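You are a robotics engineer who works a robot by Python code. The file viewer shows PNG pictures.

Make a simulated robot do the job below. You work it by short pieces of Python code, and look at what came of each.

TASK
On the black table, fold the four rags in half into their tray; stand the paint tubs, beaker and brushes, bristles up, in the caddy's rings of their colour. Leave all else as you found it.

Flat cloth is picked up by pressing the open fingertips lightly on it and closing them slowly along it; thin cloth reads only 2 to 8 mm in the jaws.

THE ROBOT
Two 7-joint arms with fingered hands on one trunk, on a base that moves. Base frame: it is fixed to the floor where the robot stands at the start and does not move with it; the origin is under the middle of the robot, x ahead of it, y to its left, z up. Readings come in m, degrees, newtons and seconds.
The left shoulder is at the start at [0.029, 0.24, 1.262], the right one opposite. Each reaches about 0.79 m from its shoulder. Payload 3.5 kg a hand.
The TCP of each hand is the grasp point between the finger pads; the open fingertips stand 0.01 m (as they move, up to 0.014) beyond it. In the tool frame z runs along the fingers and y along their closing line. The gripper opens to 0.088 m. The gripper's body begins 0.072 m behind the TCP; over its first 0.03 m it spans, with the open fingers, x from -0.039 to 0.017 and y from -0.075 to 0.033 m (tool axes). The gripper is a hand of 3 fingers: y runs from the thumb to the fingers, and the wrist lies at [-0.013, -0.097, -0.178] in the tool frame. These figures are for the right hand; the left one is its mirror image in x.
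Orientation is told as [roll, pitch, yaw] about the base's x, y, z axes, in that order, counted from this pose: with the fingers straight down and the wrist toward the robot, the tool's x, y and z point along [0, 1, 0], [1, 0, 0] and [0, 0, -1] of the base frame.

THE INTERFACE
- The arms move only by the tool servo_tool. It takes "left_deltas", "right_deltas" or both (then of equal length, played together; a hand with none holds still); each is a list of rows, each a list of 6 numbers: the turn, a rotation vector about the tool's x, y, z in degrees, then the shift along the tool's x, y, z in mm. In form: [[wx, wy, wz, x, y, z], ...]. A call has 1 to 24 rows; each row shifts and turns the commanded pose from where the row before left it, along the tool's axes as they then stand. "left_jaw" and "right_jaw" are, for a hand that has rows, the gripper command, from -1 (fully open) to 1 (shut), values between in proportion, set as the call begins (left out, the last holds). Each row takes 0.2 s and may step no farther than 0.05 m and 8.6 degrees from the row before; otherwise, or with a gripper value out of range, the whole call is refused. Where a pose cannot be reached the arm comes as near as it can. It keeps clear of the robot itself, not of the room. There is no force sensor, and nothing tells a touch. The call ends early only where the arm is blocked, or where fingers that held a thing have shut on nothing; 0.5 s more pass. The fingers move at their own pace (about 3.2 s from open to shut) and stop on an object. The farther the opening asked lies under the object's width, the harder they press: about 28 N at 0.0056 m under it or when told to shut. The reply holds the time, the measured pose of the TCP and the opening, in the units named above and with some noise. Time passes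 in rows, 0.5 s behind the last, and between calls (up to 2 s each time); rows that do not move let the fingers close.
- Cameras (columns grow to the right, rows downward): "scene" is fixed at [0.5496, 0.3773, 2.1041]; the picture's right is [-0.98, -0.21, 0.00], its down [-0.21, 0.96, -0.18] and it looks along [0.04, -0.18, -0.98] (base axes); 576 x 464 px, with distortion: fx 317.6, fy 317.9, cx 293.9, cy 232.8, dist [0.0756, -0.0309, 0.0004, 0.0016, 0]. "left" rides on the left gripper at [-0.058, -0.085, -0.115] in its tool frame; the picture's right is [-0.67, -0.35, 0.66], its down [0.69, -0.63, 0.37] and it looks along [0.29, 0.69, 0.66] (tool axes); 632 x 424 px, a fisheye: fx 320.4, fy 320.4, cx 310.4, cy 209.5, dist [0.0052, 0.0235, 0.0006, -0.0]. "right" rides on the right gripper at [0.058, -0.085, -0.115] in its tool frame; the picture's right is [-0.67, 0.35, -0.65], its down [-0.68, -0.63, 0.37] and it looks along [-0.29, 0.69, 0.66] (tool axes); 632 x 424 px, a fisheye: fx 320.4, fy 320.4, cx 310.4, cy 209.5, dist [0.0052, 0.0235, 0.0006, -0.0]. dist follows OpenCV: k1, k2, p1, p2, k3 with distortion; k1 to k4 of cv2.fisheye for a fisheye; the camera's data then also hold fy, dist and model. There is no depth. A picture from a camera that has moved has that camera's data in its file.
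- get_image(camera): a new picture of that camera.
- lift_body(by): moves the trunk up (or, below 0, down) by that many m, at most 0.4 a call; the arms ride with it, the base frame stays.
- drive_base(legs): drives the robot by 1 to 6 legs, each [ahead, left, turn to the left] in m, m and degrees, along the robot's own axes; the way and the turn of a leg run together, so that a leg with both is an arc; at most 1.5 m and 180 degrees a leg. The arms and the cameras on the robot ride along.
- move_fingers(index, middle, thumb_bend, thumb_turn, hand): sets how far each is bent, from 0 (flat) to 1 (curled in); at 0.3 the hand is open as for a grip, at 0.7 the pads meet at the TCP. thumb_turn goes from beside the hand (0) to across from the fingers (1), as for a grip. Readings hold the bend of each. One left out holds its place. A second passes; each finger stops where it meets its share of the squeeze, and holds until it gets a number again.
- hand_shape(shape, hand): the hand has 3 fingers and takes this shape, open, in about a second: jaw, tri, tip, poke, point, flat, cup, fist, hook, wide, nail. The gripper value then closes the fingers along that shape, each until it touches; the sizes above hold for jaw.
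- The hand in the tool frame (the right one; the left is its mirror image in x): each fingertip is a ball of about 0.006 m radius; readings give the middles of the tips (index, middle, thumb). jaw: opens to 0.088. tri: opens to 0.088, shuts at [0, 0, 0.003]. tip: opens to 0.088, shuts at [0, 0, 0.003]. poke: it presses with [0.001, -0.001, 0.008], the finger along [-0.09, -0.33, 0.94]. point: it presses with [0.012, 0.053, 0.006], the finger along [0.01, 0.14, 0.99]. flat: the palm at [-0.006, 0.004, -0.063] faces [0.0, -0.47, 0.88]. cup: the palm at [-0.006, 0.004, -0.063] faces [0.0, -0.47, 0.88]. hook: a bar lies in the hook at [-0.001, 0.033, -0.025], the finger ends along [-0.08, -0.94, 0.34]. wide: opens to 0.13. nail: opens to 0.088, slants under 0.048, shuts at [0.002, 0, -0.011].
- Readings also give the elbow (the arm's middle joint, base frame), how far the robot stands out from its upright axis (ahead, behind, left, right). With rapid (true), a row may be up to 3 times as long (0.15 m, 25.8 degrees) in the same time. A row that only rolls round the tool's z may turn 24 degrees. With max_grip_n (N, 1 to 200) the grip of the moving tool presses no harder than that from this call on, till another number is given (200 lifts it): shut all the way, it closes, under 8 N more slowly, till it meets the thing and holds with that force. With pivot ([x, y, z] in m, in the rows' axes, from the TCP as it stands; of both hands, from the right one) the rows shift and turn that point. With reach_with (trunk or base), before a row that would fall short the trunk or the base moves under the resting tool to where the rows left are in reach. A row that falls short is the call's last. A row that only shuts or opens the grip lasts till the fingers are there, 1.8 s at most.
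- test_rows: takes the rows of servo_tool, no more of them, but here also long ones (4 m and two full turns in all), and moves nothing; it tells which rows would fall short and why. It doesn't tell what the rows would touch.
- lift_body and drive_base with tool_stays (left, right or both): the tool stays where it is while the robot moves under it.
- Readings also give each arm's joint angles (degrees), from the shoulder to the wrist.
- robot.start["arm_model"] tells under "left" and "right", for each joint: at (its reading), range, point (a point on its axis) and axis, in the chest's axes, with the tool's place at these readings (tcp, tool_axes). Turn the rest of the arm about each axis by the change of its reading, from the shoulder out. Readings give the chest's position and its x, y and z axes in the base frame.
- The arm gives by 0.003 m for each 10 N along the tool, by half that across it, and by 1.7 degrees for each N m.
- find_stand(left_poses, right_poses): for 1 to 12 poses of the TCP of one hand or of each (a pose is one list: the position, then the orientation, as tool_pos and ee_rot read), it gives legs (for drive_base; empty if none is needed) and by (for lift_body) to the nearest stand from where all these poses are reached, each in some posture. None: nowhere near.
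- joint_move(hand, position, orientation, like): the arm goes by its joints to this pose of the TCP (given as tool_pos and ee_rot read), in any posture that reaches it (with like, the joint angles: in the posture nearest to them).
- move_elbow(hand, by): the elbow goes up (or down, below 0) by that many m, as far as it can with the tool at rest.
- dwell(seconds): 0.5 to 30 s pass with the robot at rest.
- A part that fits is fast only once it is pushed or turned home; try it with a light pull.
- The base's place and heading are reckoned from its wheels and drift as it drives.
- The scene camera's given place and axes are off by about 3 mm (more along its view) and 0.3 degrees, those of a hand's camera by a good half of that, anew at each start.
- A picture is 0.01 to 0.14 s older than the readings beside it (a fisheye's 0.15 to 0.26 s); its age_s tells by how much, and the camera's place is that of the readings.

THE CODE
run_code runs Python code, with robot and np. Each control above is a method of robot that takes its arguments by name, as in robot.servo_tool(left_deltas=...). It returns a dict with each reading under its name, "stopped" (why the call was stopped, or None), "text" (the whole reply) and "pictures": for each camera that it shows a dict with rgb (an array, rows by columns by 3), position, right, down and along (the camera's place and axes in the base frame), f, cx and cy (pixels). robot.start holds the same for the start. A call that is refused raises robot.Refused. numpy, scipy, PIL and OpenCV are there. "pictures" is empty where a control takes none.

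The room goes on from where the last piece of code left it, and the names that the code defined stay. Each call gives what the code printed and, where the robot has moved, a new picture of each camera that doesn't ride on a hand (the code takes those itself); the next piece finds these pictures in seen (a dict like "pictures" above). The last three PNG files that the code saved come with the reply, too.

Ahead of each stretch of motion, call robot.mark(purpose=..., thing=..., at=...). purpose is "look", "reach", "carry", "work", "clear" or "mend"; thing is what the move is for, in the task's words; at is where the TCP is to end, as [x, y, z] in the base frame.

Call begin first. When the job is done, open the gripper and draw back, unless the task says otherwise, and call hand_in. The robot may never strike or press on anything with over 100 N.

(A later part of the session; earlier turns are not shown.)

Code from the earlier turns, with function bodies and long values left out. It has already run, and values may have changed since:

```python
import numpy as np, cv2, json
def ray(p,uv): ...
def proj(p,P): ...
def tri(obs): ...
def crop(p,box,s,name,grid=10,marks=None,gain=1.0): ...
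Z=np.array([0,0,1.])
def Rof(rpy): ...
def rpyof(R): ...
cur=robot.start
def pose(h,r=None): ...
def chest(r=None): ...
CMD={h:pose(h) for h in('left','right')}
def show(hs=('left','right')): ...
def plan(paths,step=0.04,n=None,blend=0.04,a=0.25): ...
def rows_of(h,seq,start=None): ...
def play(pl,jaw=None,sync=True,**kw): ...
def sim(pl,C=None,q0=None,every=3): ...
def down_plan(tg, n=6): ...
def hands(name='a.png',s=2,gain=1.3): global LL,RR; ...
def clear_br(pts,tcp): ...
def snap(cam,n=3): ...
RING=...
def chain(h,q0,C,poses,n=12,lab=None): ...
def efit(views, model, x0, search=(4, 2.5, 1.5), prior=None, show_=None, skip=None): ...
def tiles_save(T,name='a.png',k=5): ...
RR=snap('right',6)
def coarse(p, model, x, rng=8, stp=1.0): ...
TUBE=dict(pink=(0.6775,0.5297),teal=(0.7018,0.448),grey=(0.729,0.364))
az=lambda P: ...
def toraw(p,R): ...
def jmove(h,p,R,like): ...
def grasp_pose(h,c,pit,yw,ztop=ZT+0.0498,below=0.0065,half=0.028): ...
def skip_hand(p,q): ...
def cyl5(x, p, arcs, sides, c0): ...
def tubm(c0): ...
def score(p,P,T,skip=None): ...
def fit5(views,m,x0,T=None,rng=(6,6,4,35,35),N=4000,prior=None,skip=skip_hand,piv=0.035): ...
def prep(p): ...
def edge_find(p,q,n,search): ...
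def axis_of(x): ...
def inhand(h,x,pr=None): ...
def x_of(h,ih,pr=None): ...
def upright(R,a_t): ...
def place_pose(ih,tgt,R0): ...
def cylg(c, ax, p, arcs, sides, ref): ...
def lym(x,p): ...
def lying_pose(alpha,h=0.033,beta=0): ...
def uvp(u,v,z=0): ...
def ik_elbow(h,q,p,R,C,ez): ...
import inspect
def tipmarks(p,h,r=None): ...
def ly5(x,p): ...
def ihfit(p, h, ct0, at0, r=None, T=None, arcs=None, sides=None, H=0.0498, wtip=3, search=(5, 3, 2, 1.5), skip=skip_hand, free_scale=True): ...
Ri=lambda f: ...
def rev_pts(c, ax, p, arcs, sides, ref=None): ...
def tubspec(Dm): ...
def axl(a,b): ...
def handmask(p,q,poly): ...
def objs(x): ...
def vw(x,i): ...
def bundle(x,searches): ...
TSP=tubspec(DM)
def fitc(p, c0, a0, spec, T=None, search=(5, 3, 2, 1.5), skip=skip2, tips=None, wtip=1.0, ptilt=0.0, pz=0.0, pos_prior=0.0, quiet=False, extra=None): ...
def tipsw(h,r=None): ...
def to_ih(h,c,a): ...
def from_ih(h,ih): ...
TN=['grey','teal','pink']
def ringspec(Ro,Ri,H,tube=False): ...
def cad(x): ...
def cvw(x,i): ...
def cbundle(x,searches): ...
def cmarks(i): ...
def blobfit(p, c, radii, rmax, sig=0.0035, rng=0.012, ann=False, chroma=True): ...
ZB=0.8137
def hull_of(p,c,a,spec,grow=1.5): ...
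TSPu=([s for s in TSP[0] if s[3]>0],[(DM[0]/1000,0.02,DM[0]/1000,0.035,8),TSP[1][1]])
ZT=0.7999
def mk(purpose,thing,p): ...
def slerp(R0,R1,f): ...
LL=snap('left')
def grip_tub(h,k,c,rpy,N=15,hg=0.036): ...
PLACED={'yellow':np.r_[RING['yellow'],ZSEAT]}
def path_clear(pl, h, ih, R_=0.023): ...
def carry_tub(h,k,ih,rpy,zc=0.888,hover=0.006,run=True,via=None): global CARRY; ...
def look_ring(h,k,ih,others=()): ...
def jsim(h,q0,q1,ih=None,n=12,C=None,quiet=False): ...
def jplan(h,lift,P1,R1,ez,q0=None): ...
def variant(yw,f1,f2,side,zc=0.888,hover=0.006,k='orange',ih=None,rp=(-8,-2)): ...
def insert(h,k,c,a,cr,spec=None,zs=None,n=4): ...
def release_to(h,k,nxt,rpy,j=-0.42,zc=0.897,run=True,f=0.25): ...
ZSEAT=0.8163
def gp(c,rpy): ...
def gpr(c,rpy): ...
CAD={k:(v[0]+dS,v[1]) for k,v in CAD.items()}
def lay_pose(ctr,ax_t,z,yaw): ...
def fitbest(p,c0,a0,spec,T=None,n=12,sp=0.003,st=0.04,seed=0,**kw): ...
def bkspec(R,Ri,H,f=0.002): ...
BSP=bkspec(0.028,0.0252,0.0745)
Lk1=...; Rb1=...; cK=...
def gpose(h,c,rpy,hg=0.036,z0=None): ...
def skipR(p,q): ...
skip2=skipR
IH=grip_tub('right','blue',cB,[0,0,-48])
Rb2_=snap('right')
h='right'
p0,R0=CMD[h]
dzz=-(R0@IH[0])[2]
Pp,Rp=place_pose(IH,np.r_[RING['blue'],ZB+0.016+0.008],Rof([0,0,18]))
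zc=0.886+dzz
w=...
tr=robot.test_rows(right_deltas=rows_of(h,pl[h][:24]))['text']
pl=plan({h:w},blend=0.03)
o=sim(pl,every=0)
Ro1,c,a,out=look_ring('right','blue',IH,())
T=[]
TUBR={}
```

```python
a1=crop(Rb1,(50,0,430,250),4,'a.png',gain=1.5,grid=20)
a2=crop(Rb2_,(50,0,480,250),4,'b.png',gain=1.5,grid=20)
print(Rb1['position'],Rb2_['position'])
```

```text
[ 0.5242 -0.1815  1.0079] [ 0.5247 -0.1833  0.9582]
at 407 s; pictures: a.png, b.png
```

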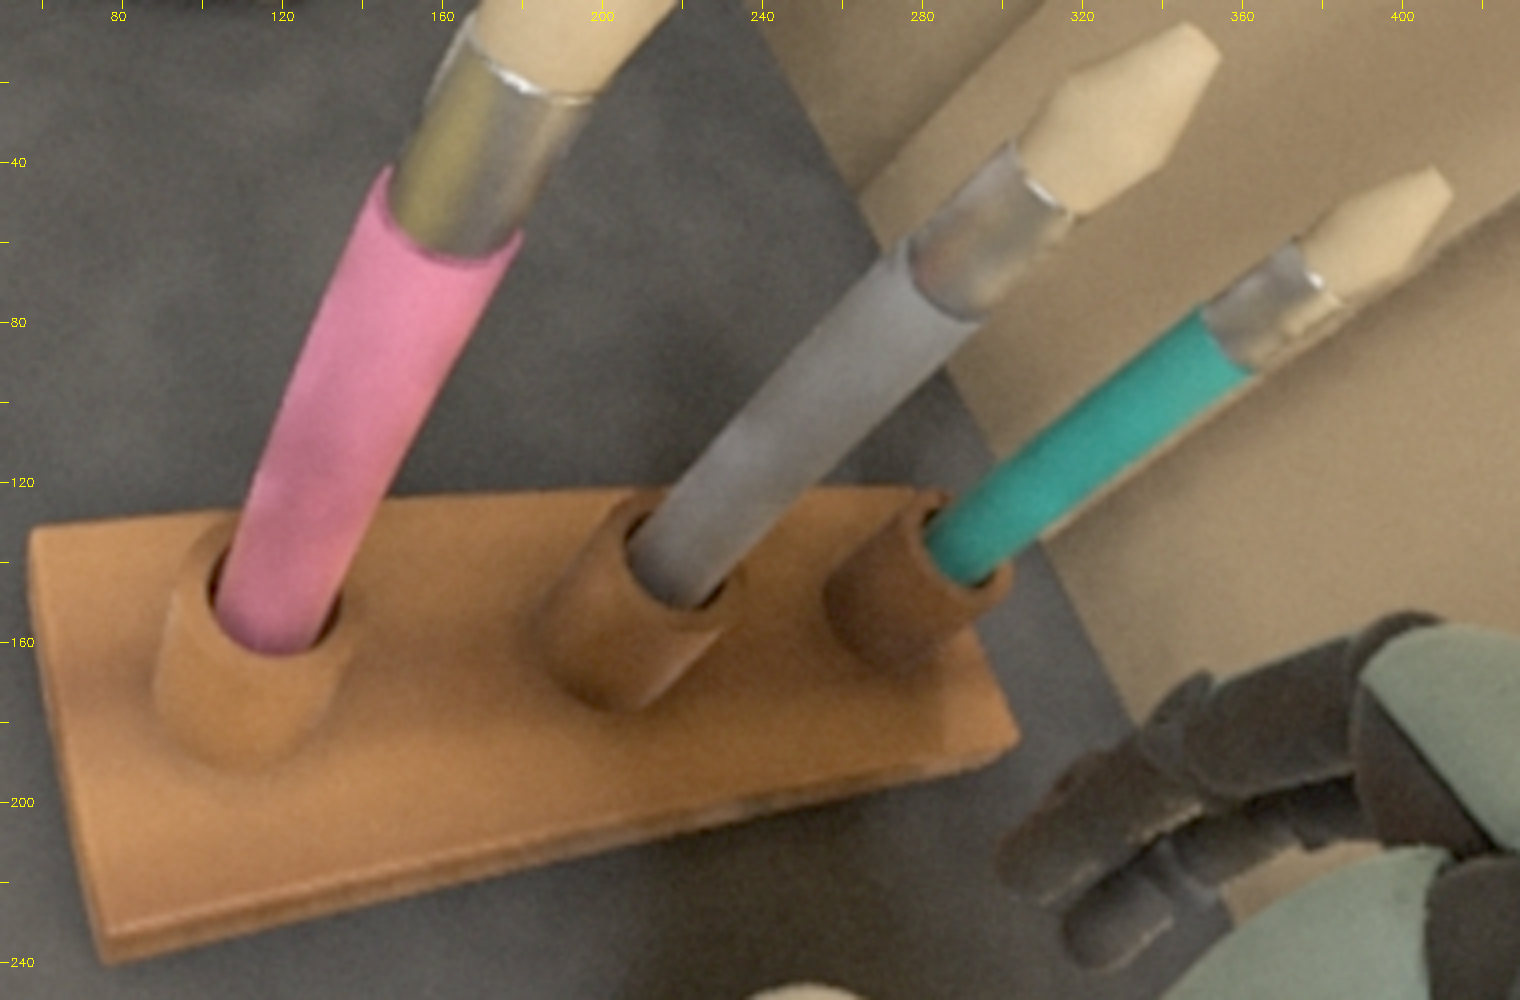

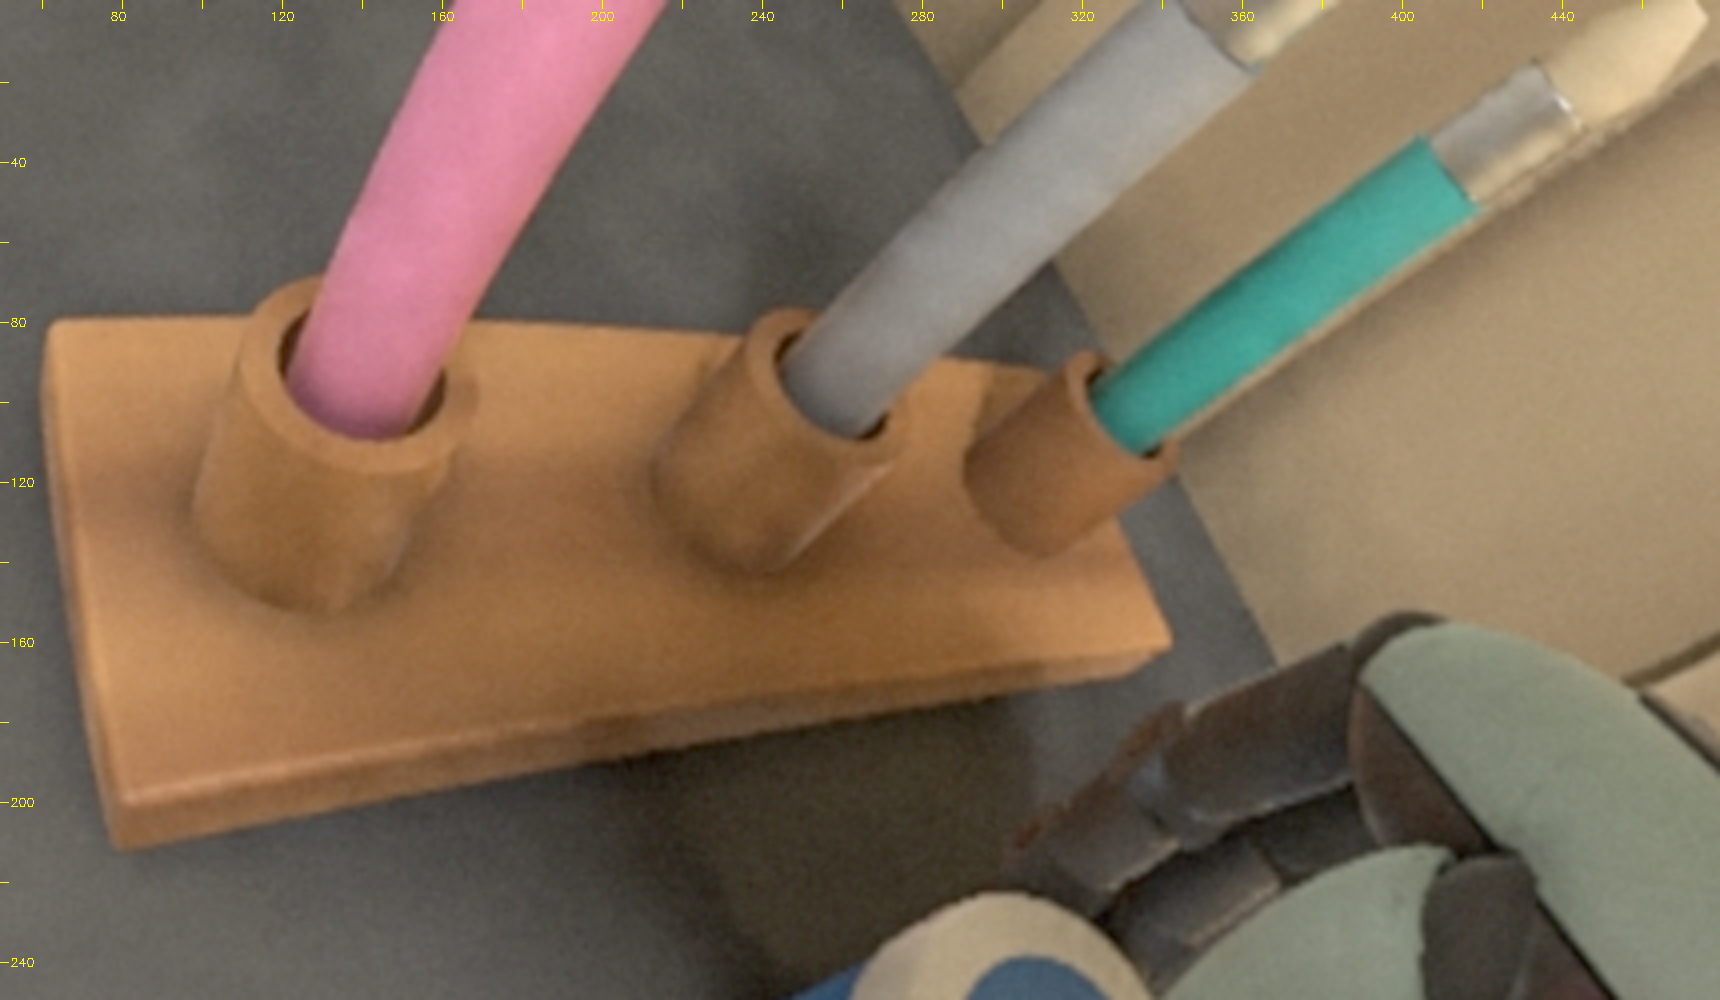

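```python
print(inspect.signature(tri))
def tri2(obs):
    A=np.zeros((3,3));b=np.zeros(3)
    for p,px in obs:
        d=np.array(ray(p,np.array(px,float))).reshape(-1)[-3:];d/=np.linalg.norm(d);M=np.eye(3)-np.outer(d,d);A+=M;b+=M@p['position']
    return np.linalg.solve(A,b)
SL={'pink':tri2([(Rb1,(118,149)),(Rb2_,(140,92))]),'grey':tri2([(Rb1,(219,138)),(Rb2_,(257.5,94))]),'teal':tri2([(Rb1,(290,135)),(Rb2_,(330,100))])};print(SL)
print('teal top',tri2([(Rb1,(356,84)),(Rb2_,(411.5,42))]),'ferrule',tri2([(Rb1,(379,68)),(Rb2_,(438.5,23.5))]),'tip',tri2([(Rb1,(410,45)),(Rb2_,(473,0))]))
print('board corner',tri2([(Rb1,(76.5,233)),(Rb2_,(80.5,200))]),tri2([(Rb1,(76,240)),(Rb2_,(79,212))]),tri2([(Rb1,(58,131.5)),(Rb2_,(62,80))]))
```

```text
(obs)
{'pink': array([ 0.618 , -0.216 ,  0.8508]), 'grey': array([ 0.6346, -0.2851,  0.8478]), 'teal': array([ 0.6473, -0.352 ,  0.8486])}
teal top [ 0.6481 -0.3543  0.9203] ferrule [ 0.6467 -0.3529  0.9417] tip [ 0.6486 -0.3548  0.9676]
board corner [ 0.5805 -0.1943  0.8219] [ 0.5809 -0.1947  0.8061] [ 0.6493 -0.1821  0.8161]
at 407 s; pictures: none, as the robot has not moved
```

```python
BN=['pink','grey','teal']
# x: R, ztop, Rf, zf, Ri, zs, Ro, zb, then per brush: sleeve xy, handle xy at 0.85, tilt xy
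def brm(x,p):
    Ps=[];Ts=[];R_,zt,Rf,zf,Ri,zs,Ro,zb=x[:8]/1000
    for i in range(3):
        y=x[8+6*i:14+6*i];a=np.r_[y[4:6]/100,1];a/=np.linalg.norm(a);c=np.r_[y[2:4]/1000,0.85]
        for P_,T_ in (rev_pts(c,a,p,[(R_,zt-0.85,0,1,'near',70),(Rf,zf-0.85,0,1,'near',70)],[(R_,0.012,R_,zt-0.853,16),(Rf,zt-0.846,Rf,zf-0.852,4)]),rev_pts(np.r_[y[:2]/1000,zb],Z,p,[(Ri,zs-zb,0,1,'near',100),(Ro,0,0,-1,'near',80)],[(Ro,0.004,Ro,zs-zb-0.003,5)])):
            Ps.append(P_);Ts.append(T_)
    return np.vstack(Ps),np.vstack(Ts)
x0=np.r_[7,919,6.3,940,9,848,13.2,818,np.concatenate([np.r_[SL[k][:2]*1000,SL[k][:2]*1000,0,0] for k in BN])]
x0[8:12]+=[2,-1,2,-1]
xb,e,n=efit([Rb1,Rb2_],brm,x0,search=(8,6,4,3,2,1.5,1.5),prior=np.r_[np.ones(8)*0.05,np.tile([0.05,0.05,0.05,0.05,0.1,0.1],3)]);print(xb[:8].round(1));print(xb[8:].reshape(3,6).round(1),e,n)
crop(Rb1,(50,0,430,250),3.5,'a.png',gain=1.5,grid=0,marks=proj(Rb1,brm(xb,Rb1)[0]));crop(Rb2_,(50,0,480,250),3.5,'b.png',gain=1.5,grid=0,marks=proj(Rb2_,brm(xb,Rb2_)[0]))
```

```text
[  7.8 922.8   6.  943.3   9.8 849.1  13.9 819.6]
[[ 619.5 -216.9  621.5 -217.9   -1.6    2.1]
 [ 632.  -283.7  632.8 -284.5   -0.4    1.5]
 [ 644.7 -350.7  653.6 -362.7   -7.6   10.7]] 0.23390898785950648 618
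at 407 s; pictures: a.png, b.png
```

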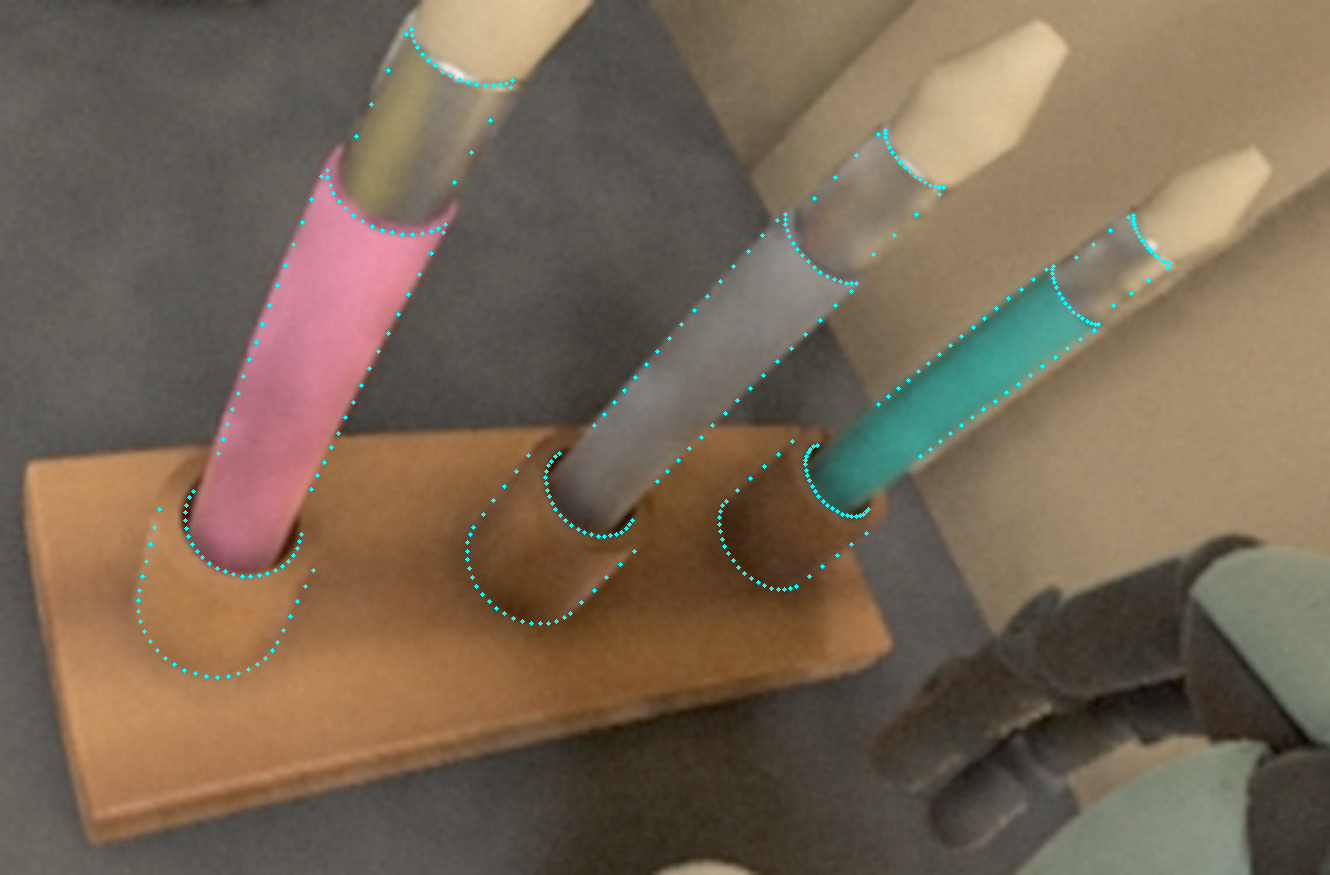

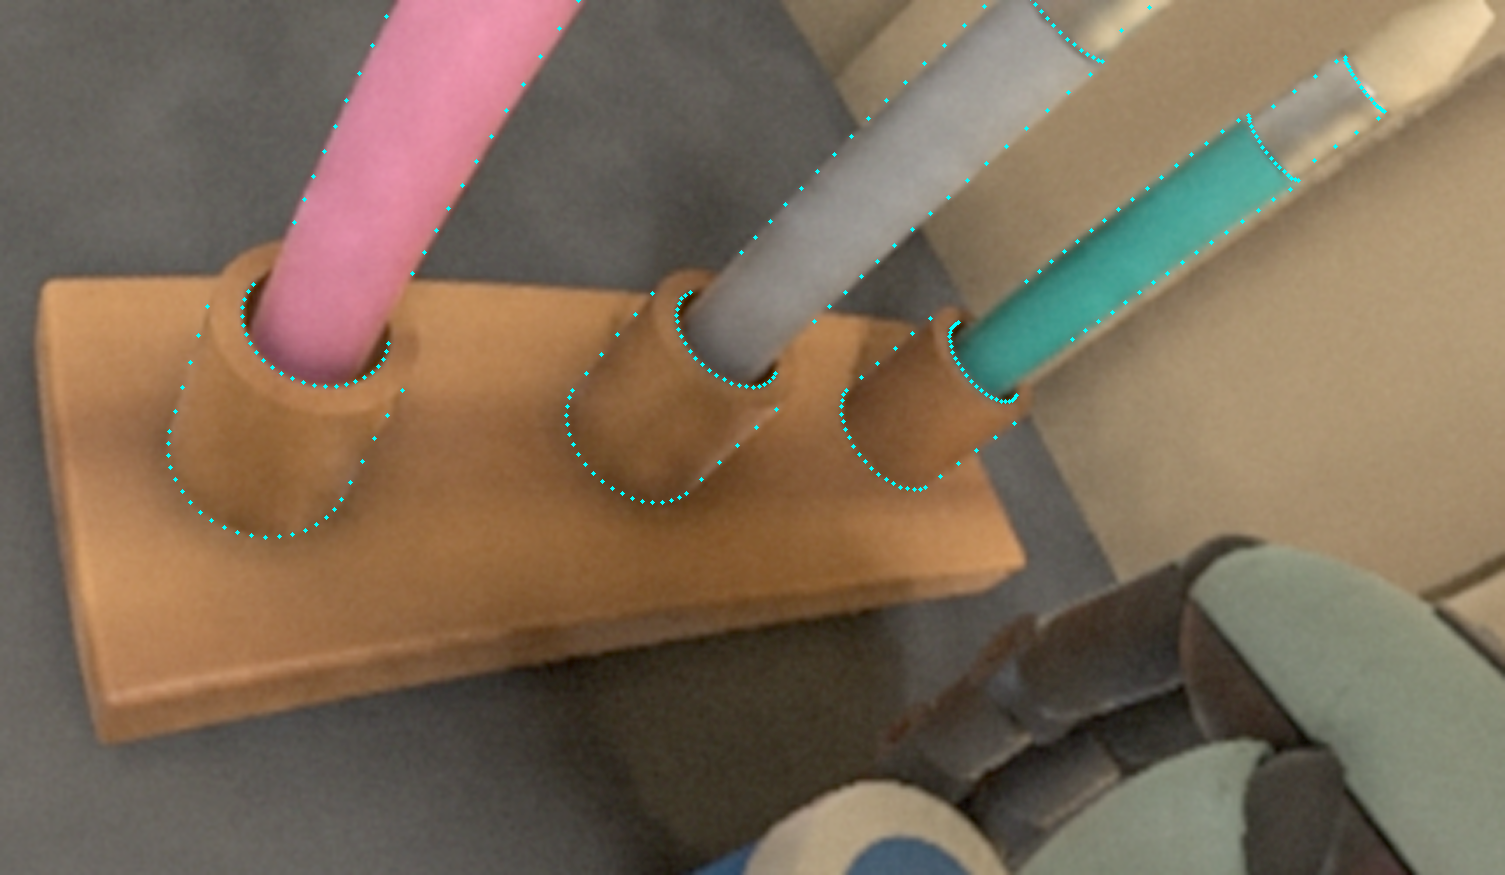

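```python
BRW={'pink':np.array([0.6227,-0.218]),'grey':np.array([0.6355,-0.2865]),'teal':np.array([0.6485,-0.3555])};BR=np.array([BRW[k] for k in BN])
C2=chest();PR,RR0=CMD['right']
def bpose(xy,z,yaw,roll=0): R=Rof([roll,0,yaw]);return np.r_[xy[:2],z]-R@np.array([-0.0015,0.0,0.003]),R
g,Rg=bpose(BRW['pink'],0.913,-22);hv=g+Z*0.07
wr=[(PR+Z*0.045,RR0),(np.array([0.655,0.25,0.935]),slerp(RR0,Rg,0.2)),(np.array([0.635,-0.08,0.995]),slerp(RR0,Rg,0.85)),(hv+Z*0.005+np.array([0,0.02,0]),Rg),(hv,Rg)]
plr=plan({'right':wr},step=0.045,blend=0.03);o=sim(plr,every=4);print(len(plr['right']))
poses=[(g,Rg),(g+Z*0.055,Rg)];lab=['pink',None]
for k,yb,yt in (('pink',-22,38),('grey',-25,22),('teal',-35,30)):
    gg,Rgg=bpose(BRW[k],0.913,yb);t,Rt=bpose(TUBE[k],0.914,yt)
    if k!='pink': poses+=[(gg+Z*0.07,Rgg),(gg,Rgg),(gg+Z*0.055,Rgg)];lab+=[None,k,None]
    poses+=[(t+Z*0.06,Rt),(t,Rt),(t+Z*0.075,Rt)];lab+=[k+' over',k+' tube',k+' up']
chain('right',o['right'][-1][0],C2,poses,lab=lab)
gb,Rb=gp([*cK[:2],ZT+0.060],[0,0,32]);gw,Rw=gp([*RING['white'],0.816+0.060],[0,0,38])
for pk,yk in (((0.55,0.72,0.96),-35),((0.52,0.70,0.97),-25)):
    q=chain('left',np.array(cur['left_joint angles']),C2,[(gb,Rb),(gb+Z*0.07,Rb),(gw+Z*0.05,Rw),(gw,Rw),(gw+Z*0.04,Rw),(np.array(pk),Rof([0,0,yk]))],lab=['beaker',None,'over','seat',None,'park'])
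    pp=dict(Lk1);P_,R_=pose('left');Rn=Rof([0,0,yk]);D_=Rn@R_.T;pp['position']=np.array(pk)+D_@(Lk1['position']-P_)
    for kk in('right','down','along'):pp[kk]=D_@Lk1[kk]
    print([proj(pp,np.array([np.r_[TUBE[k],0.85],np.r_[TUBE[k],0.96]])).round(0).tolist() for k in TN])
```

```text
right 0 tcp [0.653 0.387 0.866] elb [0.506 0.074 1.121] v -0.076 q [103.  51. -92.  91.  79. -73. 102.] err 0.0001
right 4 tcp [0.655 0.284 0.926] elb [ 0.484 -0.019  1.162] v -0.159 q [107.  71. -92. 106.  86. -78. 102.] err 0.0000
right 8 tcp [0.646 0.109 0.961] elb [ 0.397 -0.144  1.176] v -0.253 q [108. 100. -92. 119.  91. -80.  98.] err 0.0000
right 12 tcp [ 0.636 -0.067  0.992] elb [ 0.294 -0.205  1.17 ] v -0.282 q [108. 123. -93. 115.  97. -79.  82.] err 0.0000
right 16 tcp [ 0.623 -0.205  0.989] elb [ 0.244 -0.219  1.16 ] v -0.28 q [108. 133. -98. 101. 100. -71.  61.] err 0.0000
right 17 tcp [ 0.623 -0.217  0.986] elb [ 0.243 -0.219  1.159] v -0.28 q [108. 133. -99.  99. 100. -70.  59.] err 0.0000
18
pink err 0.0001 [ 107.  132. -111.  101.   90.  -55.   61.] sw 0.418 elb [ 0.249 -0.219  1.156] minz 1.156
pink over err 0.0002 [112.  21. -81.  35. 104. -70.  47.] sw 0.577 elb [0.458 0.232 1.133] minz 1.133
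pink tube err 0.0000 [107.  21. -83.  38.  99. -63.  49.] sw 0.574 elb [0.464 0.227 1.104] minz 1.104
pink up err 0.0001 [113.  21. -80.  33. 105. -72.  46.] sw 0.579 elb [0.455 0.235 1.14 ] minz 1.108
grey err 0.0001 [ 106.  128. -115.   85.  100.  -49.   46.] sw 0.471 elb [ 0.265 -0.216  1.157] minz 1.157
grey over err 0.0001 [111.  52. -89.  69. 100. -71.  69.] sw 0.517 elb [0.498 0.082 1.162] minz 1.162
grey tube err 0.0000 [106.  50. -91.  71.  93. -65.  72.] sw 0.513 elb [0.503 0.082 1.135] minz 1.135
grey up err 0.0001 [112.  52. -89.  68. 101. -73.  68.] sw 0.519 elb [0.496 0.083 1.168] minz 1.138
teal err 0.0001 [ 105.  121. -121.   66.  111.  -47.   40.] sw 0.523 elb [ 0.303 -0.205  1.159] minz 1.159
teal over err 0.0001 [111.  39. -86.  58. 101. -71.  62.] sw 0.542 elb [0.491 0.148 1.151] minz 1.151
teal tube err 0.0000 [106.  38. -88.  60.  95. -64.  64.] sw 0.538 elb [0.496 0.146 1.123] minz 1.123
teal up err 0.0001 [113.  39. -85.  57. 103. -72.  61.] sw 0.544 elb [0.489 0.149 1.158] minz 1.126
beaker err 0.0000 [ 86.  51. -66.  72.  77. -75.  75.] sw 0.509 elb [0.195 0.737 1.053] minz 1.053
over err 0.0002 [101.  28. -68.  45.  81. -85.  80.] sw 0.564 elb [0.285 0.63  1.09 ] minz 1.087
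seat err 0.0000 [ 97.  27. -70.  45.  77. -79.  80.] sw 0.565 elb [0.284 0.63  1.065] minz 1.065
park err 0.0000 [ 88.  50. -46.  53. 124. -91. -13.] sw 0.550 elb [0.203 0.732 1.072] minz 1.071
[[[363.0, 22.0], [314.0, -32.0]], [[360.0, 59.0], [303.0, -0.0]], [[355.0, 108.0], [288.0, 45.0]]]
beaker err 0.0000 [ 86.  51. -66.  72.  77. -75.  75.] sw 0.509 elb [0.195 0.737 1.053] minz 1.053
over err 0.0002 [101.  28. -68.  45.  81. -85.  80.] sw 0.564 elb [0.285 0.63  1.09 ] minz 1.087
seat err 0.0000 [ 97.  27. -70.  45.  77. -79.  80.] sw 0.565 elb [0.284 0.63  1.065] minz 1.065
park err 0.0001 [ 85.  60. -49.  75. 118. -82.   6.] sw 0.500 elb [0.159 0.762 1.077] minz 1.077
[[[385.0, 16.0], [338.0, -40.0]], [[375.0, 56.0], [321.0, -4.0]], [[362.0, 108.0], [298.0, 47.0]]]
at 407 s; pictures: none, as the robot has not moved
```

```python
mk('reach','beaker',gb)
dl=down_plan({'left':(gb,Rb)},n=4);dl['right']=[CMD['right']]*4
play(dl,jaw={'right':-0.32});PLACED['blue']=np.r_[RING['blue'],ZSEAT];print(cur['right_finger_gap'])
plr['left']=[CMD['left']]*len(plr['right'])
mk('reach','pink brush',g)
play(plr,jaw={'left':1,'right':-0.1},max_grip_n=13);show();print(cur['left_fingertips'],cur['right_fingertips'])
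hands();Lk2=LL;Rp1=RR;T=[]
c,a=fitc(Lk2,np.r_[cK[:2],ZT+0.001],Z,BSP,T=T,tips=tipsw('left'),search=(6,4,2,1.5));IHK=to_ih('left',c,a);print(IHK);tiles_save(T,'b.png')
```

```text
left meas-cmd mm [-1.0102  0.0587 -0.2   ] deg [ 0.2  0.1 -0.2]
right meas-cmd mm [-0.5217 -1.268  -0.1484] deg [-0.  -0.1 -0.1]
0.0597
right meas-cmd mm [-0.5619  0.2092  0.9   ] deg [0. 0. 0.]
left meas-cmd mm [-0.3102 -0.6413 -0.2   ] deg [ 0.2  0.1 -0.3]
left [0.5679, 0.7348, 0.8627] [0.2, 0.0, 31.74] gap 0.047 elb [0.191, 0.734, 1.054] q [85.4, 51.3, -66.0, 71.9, 77.2, -75.0, 74.0]
right [0.6227, -0.2164, 0.9869] [0.0, 0.0, -21.96] gap 0.0484 elb [0.238, -0.224, 1.159] q [107.7, 133.1, -98.2, 99.8, 100.4, -70.7, 59.4]
t 413.1 base [0.0085, 0.237, np.float64(24.14)] chest [0.0519, 0.2554, 1.0766] pitch 13.4 [-0.158, 0.296] [0.77, 0.25, 0.44, 0.72]
[[-0.0061, 0.0292, 0.0029], [0.0092, 0.0282, 0.0043], [0.0003, -0.0324, 0.0029]] [[0.0046, 0.03, 0.0032], [-0.0095, 0.0299, 0.0025], [0.0, -0.0312, 0.0031]]
base [567.4 733.6 803.8] axis [-0.003 -0.011  1.   ] e 0.17 55 ('radial', array([31.1, 31.5, 30.9]), 'along', array([55.8, 54.4, 56.3]))
(array([-0.001 , -0.0011,  0.0589]), array([-0.004 , -0.0081, -1.    ]))
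at 413 s; pictures: scene, a.png, b.png
```

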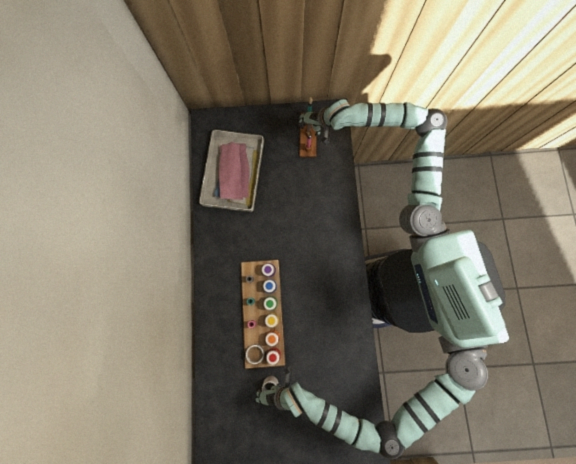

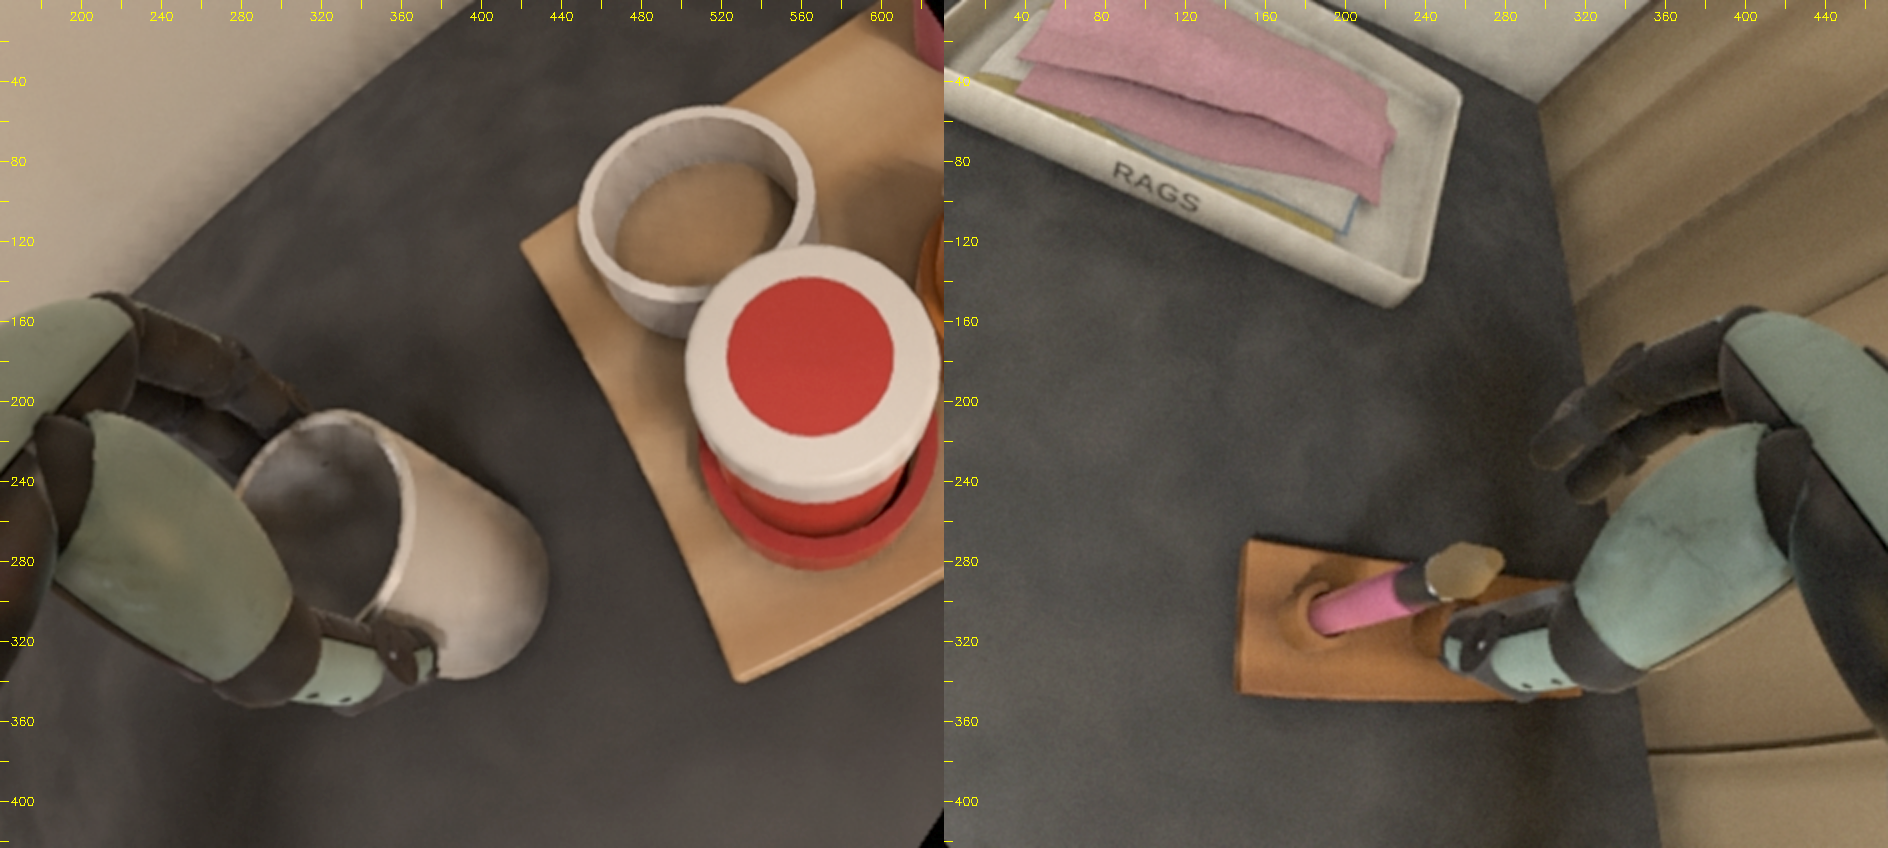

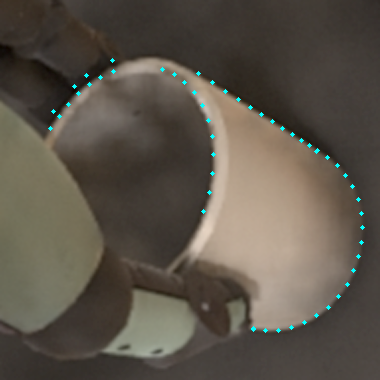

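```python
def bk2(Rt,Rb,Ri,H,f): return [(Rt,H,0,1,'far',88),(Ri,H,0,1,'near',175),(Rb,0,f,-1,'near',80)],[(Rb,0.008,Rt,H-0.005,12)]
def mdl(x,p):
    c=np.r_[(x[5:7] if p is Lk1 else x[7:9])/1000,0.8005];a=Z if p is Lk1 else np.r_[x[9:11]/100,1]/np.linalg.norm(np.r_[x[9:11]/100,1])
    return rev_pts(c,a,p,*bk2(*x[:5]/1000))
T=[];fing_=lambda p,q:skip2(p,q)|(handmask(p,q,[[230,160],[290,175],[318,203],[290,222],[278,245],[230,215]]) if p is Lk2 else False)
x0=np.array([28.2,28.2,25.2,75,2,567,736.4,567.5,735,0,0]);x,e,n=efit([Lk1,Lk2],mdl,x0,search=(5,3,2,1.5),prior=np.array([0.1,0.1,0.1,0.1,0.3,0.1,0.1,0.1,0.1,1,1]),skip=fing_,show_=T);print(x.round(1),e,n)
BSP=bk2(*x[:5]/1000)
c,a=fitc(Lk2,np.r_[x[7:9]/1000,0.8005],Z,BSP,T=T,tips=tipsw('left'),search=(2,1.5),extra=fing_);IHK=to_ih('left',c,a);print(IHK)
redh=lambda p,q:hull_of(p,PLACED['red']+[0,-0.0015,0],Z,TSP,3)(p,q)
wm=lambda x,p:rev_pts(x[:3]/1000,Z,p,*ringspec(*x[3:6]/1000))
xw,e,n=efit([Lk1,Lk2],wm,np.r_[CAD['white'][0]*1000+[0,-1,0.5],33.5,29.2,21],search=(3,2,1.5),prior=np.array([0.05,0.05,0.5,0.1,0.1,0.1]),skip=redh,show_=T);print(xw.round(1),e,n,CAD['white'][0])
tiles_save(T,'b.png')
```

```text
[ 28.2  28.3  24.8  74.2   3.7 567.1 736.2 567.8 734.3   0.   -0. ] 0.15104646699797894 138
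base [567.7 734.1 801.4] axis [-0.007 -0.005  1.   ] e 0.13 57 ('radial', array([30.8, 30.8, 31.4]), 'along', array([58.2, 56.8, 58.7]))
(array([-0.0007, -0.0006,  0.0613]), array([ 0.003 , -0.0085, -1.    ]))
[650.8 639.6 814.3  33.5  29.1  19.9] 0.14773511795215577 173 [0.6521 0.6426 0.8136]
at 413 s; pictures: b.png
```

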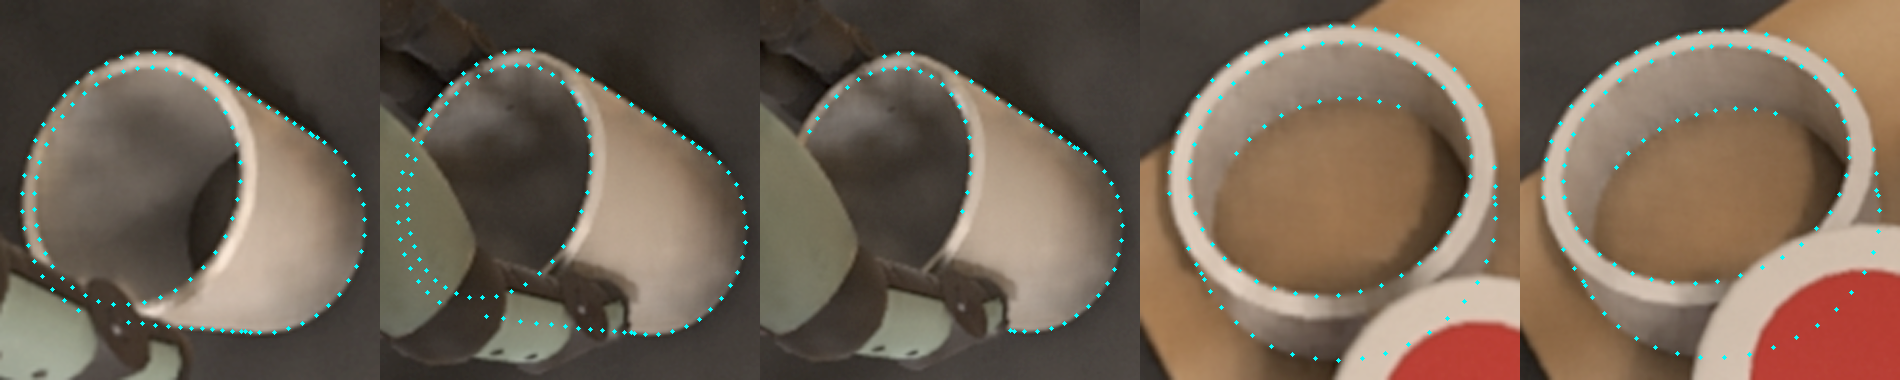

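```python
CARRY='white';h='left';RING['white']=xw[:2]/1000;CAD['white']=(xw[:3]/1000,ringspec(*xw[3:6]/1000));p0,R0=CMD[h]
Pp,Rp=place_pose(IHK,np.r_[RING['white'],0.834+0.006],Rof([0,0,38]))
pl=plan({h:[(p0+np.array([0.004,0,0.035]),R0),(np.array([0.62,0.715,0.915]),slerp(R0,Rp,0.5)),(np.r_[Pp[:2]+[0,0.006],0.915],Rp),(Pp,Rp)]},blend=0.02,n=9);o=sim(pl,every=3);print(path_clear(pl,h,IHK,0.028))
mk('carry','beaker',Pp-Z*0.024);play(pl);show([h])
Lk3=snap('left');T=[]
c,a=fitc(Lk3,*from_ih(h,IHK),BSP,T=T,tips=tipsw(h),search=(3,2,1.5));print('in hand shift',((to_ih(h,c,a)[0]-IHK[0])*1000).round(1))
hs_=[hull_of(Lk3,c,a,BSP)]+[hull_of(Lk3,v,Z,TSP,3) for v in PLACED.values()]
cr,_=fitc(Lk3,CAD['white'][0],Z,CAD['white'][1],T=T,search=(4,2.5,1.5,1.5),ptilt=10,pz=1.0,extra=lambda v,q:np.any([f(v,q) for f in hs_],axis=0));print('ring-beaker',((cr-c)*1000).round(1))
tiles_save(T,'b.png');crop(Lk3,(200,100,632,424),2.5,'a.png',gain=1.5,grid=0)
```

```text
left 0 tcp [0.569 0.735 0.872] elb [0.196 0.734 1.057] v 0.646 q [ 86.  51. -66.  71.  78. -76.  74.] err 0.0001
left 3 tcp [0.609 0.719 0.911] elb [0.236 0.698 1.076] v 0.599 q [ 93.  43. -65.  58.  81. -80.  72.] err 0.0000
left 6 tcp [0.645 0.659 0.915] elb [0.277 0.642 1.081] v 0.534 q [ 99.  30. -67.  46.  80. -83.  78.] err 0.0000
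left 8 tcp [0.651 0.641 0.901] elb [0.284 0.628 1.075] v 0.519 q [ 98.  27. -68.  45.  79. -82.  80.] err 0.0001
0.0175
left meas-cmd mm [ 0.4307  0.0042 -0.3365] deg [ 0.1 -0.1  0.1]
left [0.6517, 0.6407, 0.901] [0.2, 0.4, 38.14] gap 0.047 elb [0.28, 0.629, 1.074] q [97.7, 27.7, -66.4, 45.6, 77.9, -83.3, 80.2]
t 415.4 base [0.0085, 0.237, np.float64(24.14)] chest [0.0524, 0.255, 1.0766] pitch 13.4 [-0.158, 0.296] [0.8, 0.25, 0.31, 0.72]
base [651.2 639.5 839.4] axis [0.002 0.004 1.   ] e 0.18 64 ('radial', array([30.6, 30.7, 31.5]), 'along', array([58.6, 57.3, 58.8]))
in hand shift [-0.1 -0.2  0.2]
base [650.5 640.  814.2] axis [ 0. -0.  1.] e 0.19 44 
ring-beaker [ -0.7   0.5 -25.2]
at 415 s; pictures: scene, b.png, a.png
```

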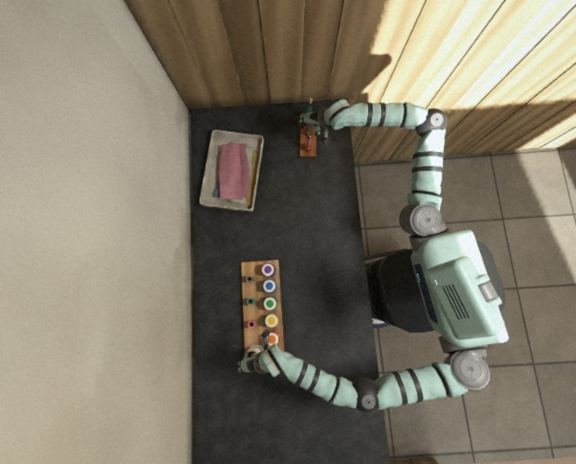

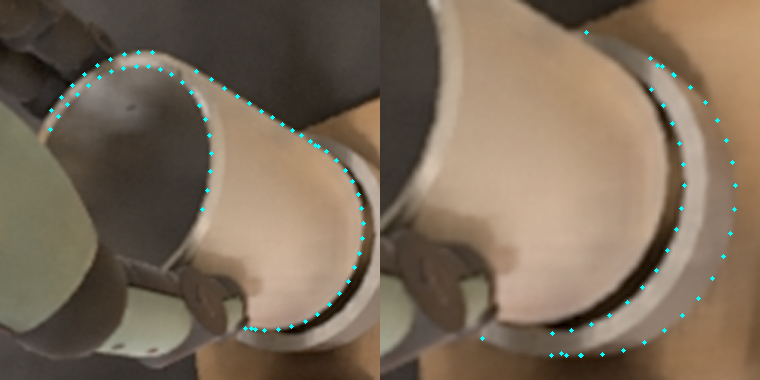

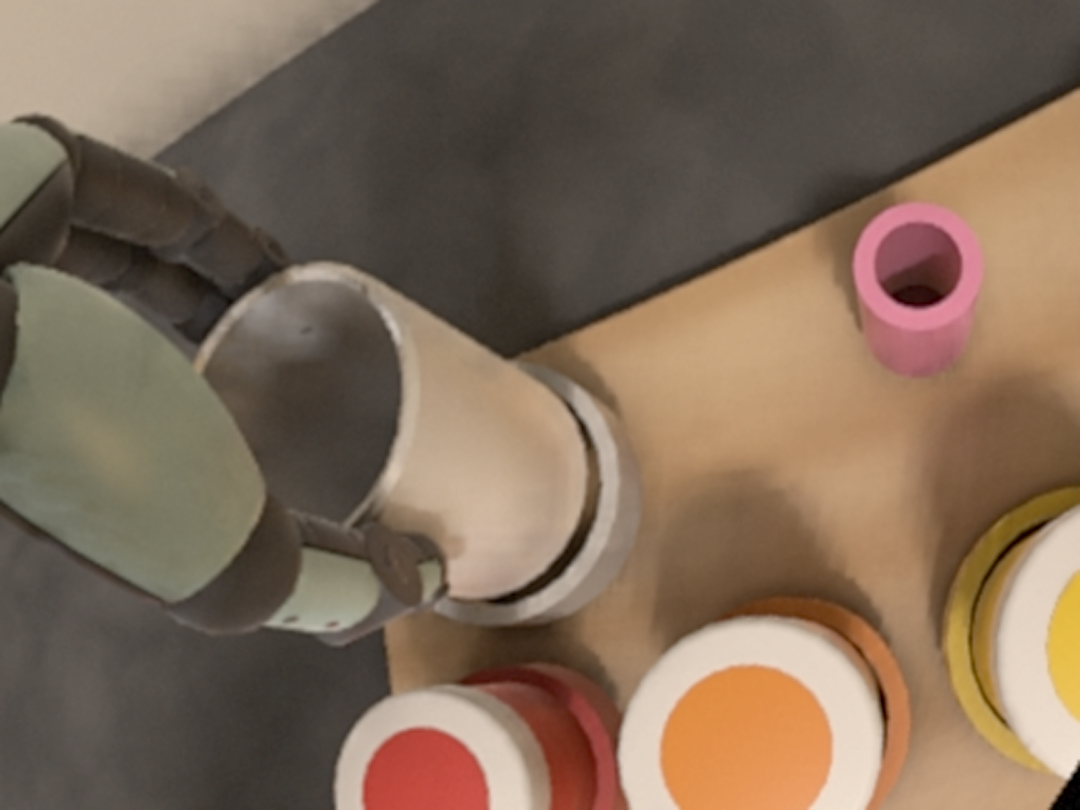

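```python
BSPu=([s for s in BSP[0] if s[3]>0],[(0.0283,0.025,0.0282,0.069,12)])
c2,a2=insert('left','white',c,a,cr,spec=BSPu,zs=0.8160,n=5)
```

```text
left meas-cmd mm [-0.0437  0.082   0.5845] deg [ 0.1 -0.1  0.1]
left [0.6505, 0.6413, 0.8785] [0.2, 0.3, 38.14] gap 0.047 elb [0.279, 0.63, 1.062] q [95.7, 27.2, -66.9, 45.7, 75.8, -81.0, 80.4]
t 416.8 base [0.0085, 0.237, np.float64(24.14)] chest [0.0521, 0.2547, 1.0766] pitch 13.4 [-0.158, 0.296] [0.8, 0.25, 0.32, 0.72]
base [649.4 639.9 817. ] axis [0.01  0.004 1.   ] e 0.18 42 ('radial', array([30.9, 31.7, 31.2]), 'along', array([58.8, 58.8, 58.5]))
in hand shift [ 0.2 -0.7 -0.1]
at 417 s; pictures: scene, a.png
```

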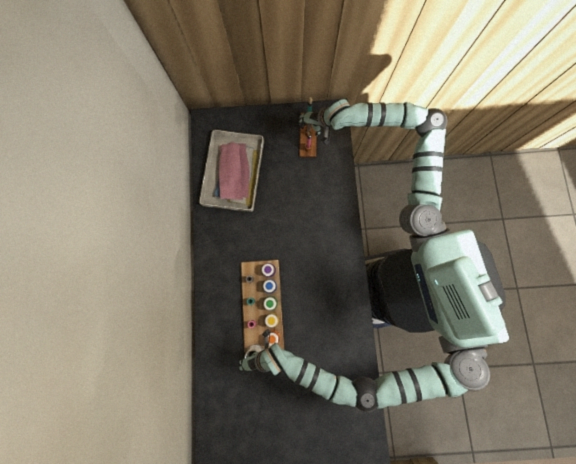

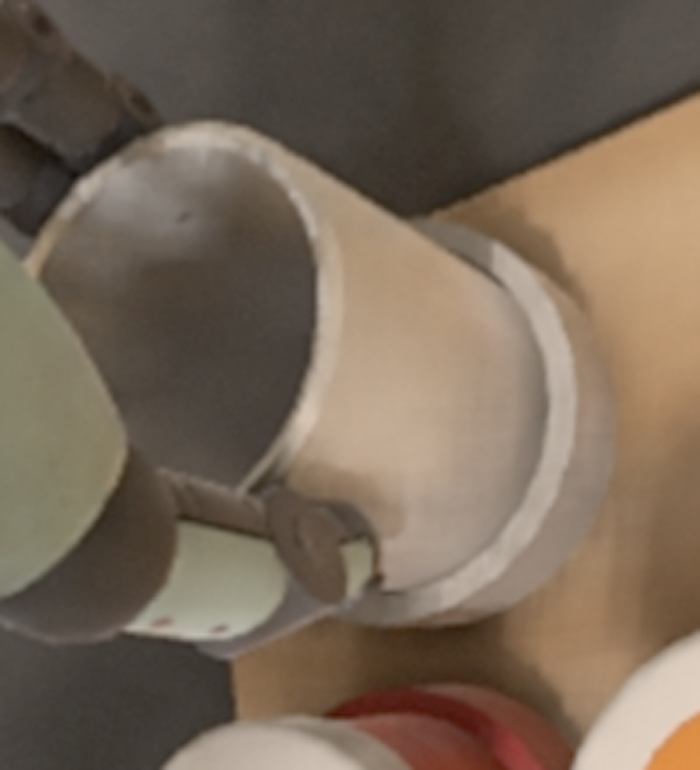

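```python
def pm_(x,p):
    R_,zt,Rf,zf,Ri,zs,Ro,zb=x[:8]/1000;y=x[8:14];a=np.r_[y[4:6]/100,1];a/=np.linalg.norm(a);c=np.r_[y[2:4]/1000,0.85]
    A=rev_pts(c,a,p,[(R_,zt-0.85,0,1,'near',70),(Rf,zf-0.85,0,1,'near',70)],[(R_-x[14]/1000,0.012,R_,zt-0.853,16),(Rf,zt-0.846,Rf,zf-0.852,4)]);B=rev_pts(np.r_[y[:2]/1000,zb],Z,p,[(Ri,zs-zb,0,1,'near',100),(Ro,0,0,-1,'near',80)],[(Ro,0.004,Ro,zs-zb-0.003,5)])
    return np.vstack([A[0],B[0]]),np.vstack([A[1],B[1]])
print('sleeve',tri2([(Rb1,(118,149)),(Rb2_,(140,92)),(Rp1,(191,306))]),'handle top',tri2([(Rb1,(163,51)),(Rp1,(233,294.5))]))
print('corners',tri2([(Rb1,(76.5,233)),(Rb2_,(80.5,200)),(Rp1,(147.5,344))]),tri2([(Rb1,(58,131.5)),(Rb2_,(62,80)),(Rp1,(152,270))]))
x0=np.r_[8,921,6.2,942,10,845,14.3,814.5,622.7,-218,623.5,-218.5,0,0,0];T=[]
xp,e,n=efit([Rb1,Rb2_,Rp1],pm_,x0,search=(5,3,2,1.5,1.5),prior=np.ones(15)*0.05,show_=T);print(xp.round(1),e,n)
tiles_save(T,'b.png');crop(Rp1,(140,250,300,360),8,'a.png',gain=1.5,grid=20,marks=proj(Rp1,pm_(xp,Rp1)[0]))
```

```text
sleeve [ 0.6202 -0.2166  0.8478] handle top [ 0.6189 -0.2161  0.9244]
corners [ 0.582  -0.1944  0.8173] [ 0.6473 -0.1819  0.8185]
[   7.8  923.3    6.1  943.4    8.7  849.6   13.7  821.8  618.3 -215.8
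  619.3 -216.4    0.4    0.4   -0.4] 0.26777355257872404 274
at 417 s; pictures: b.png, a.png
```

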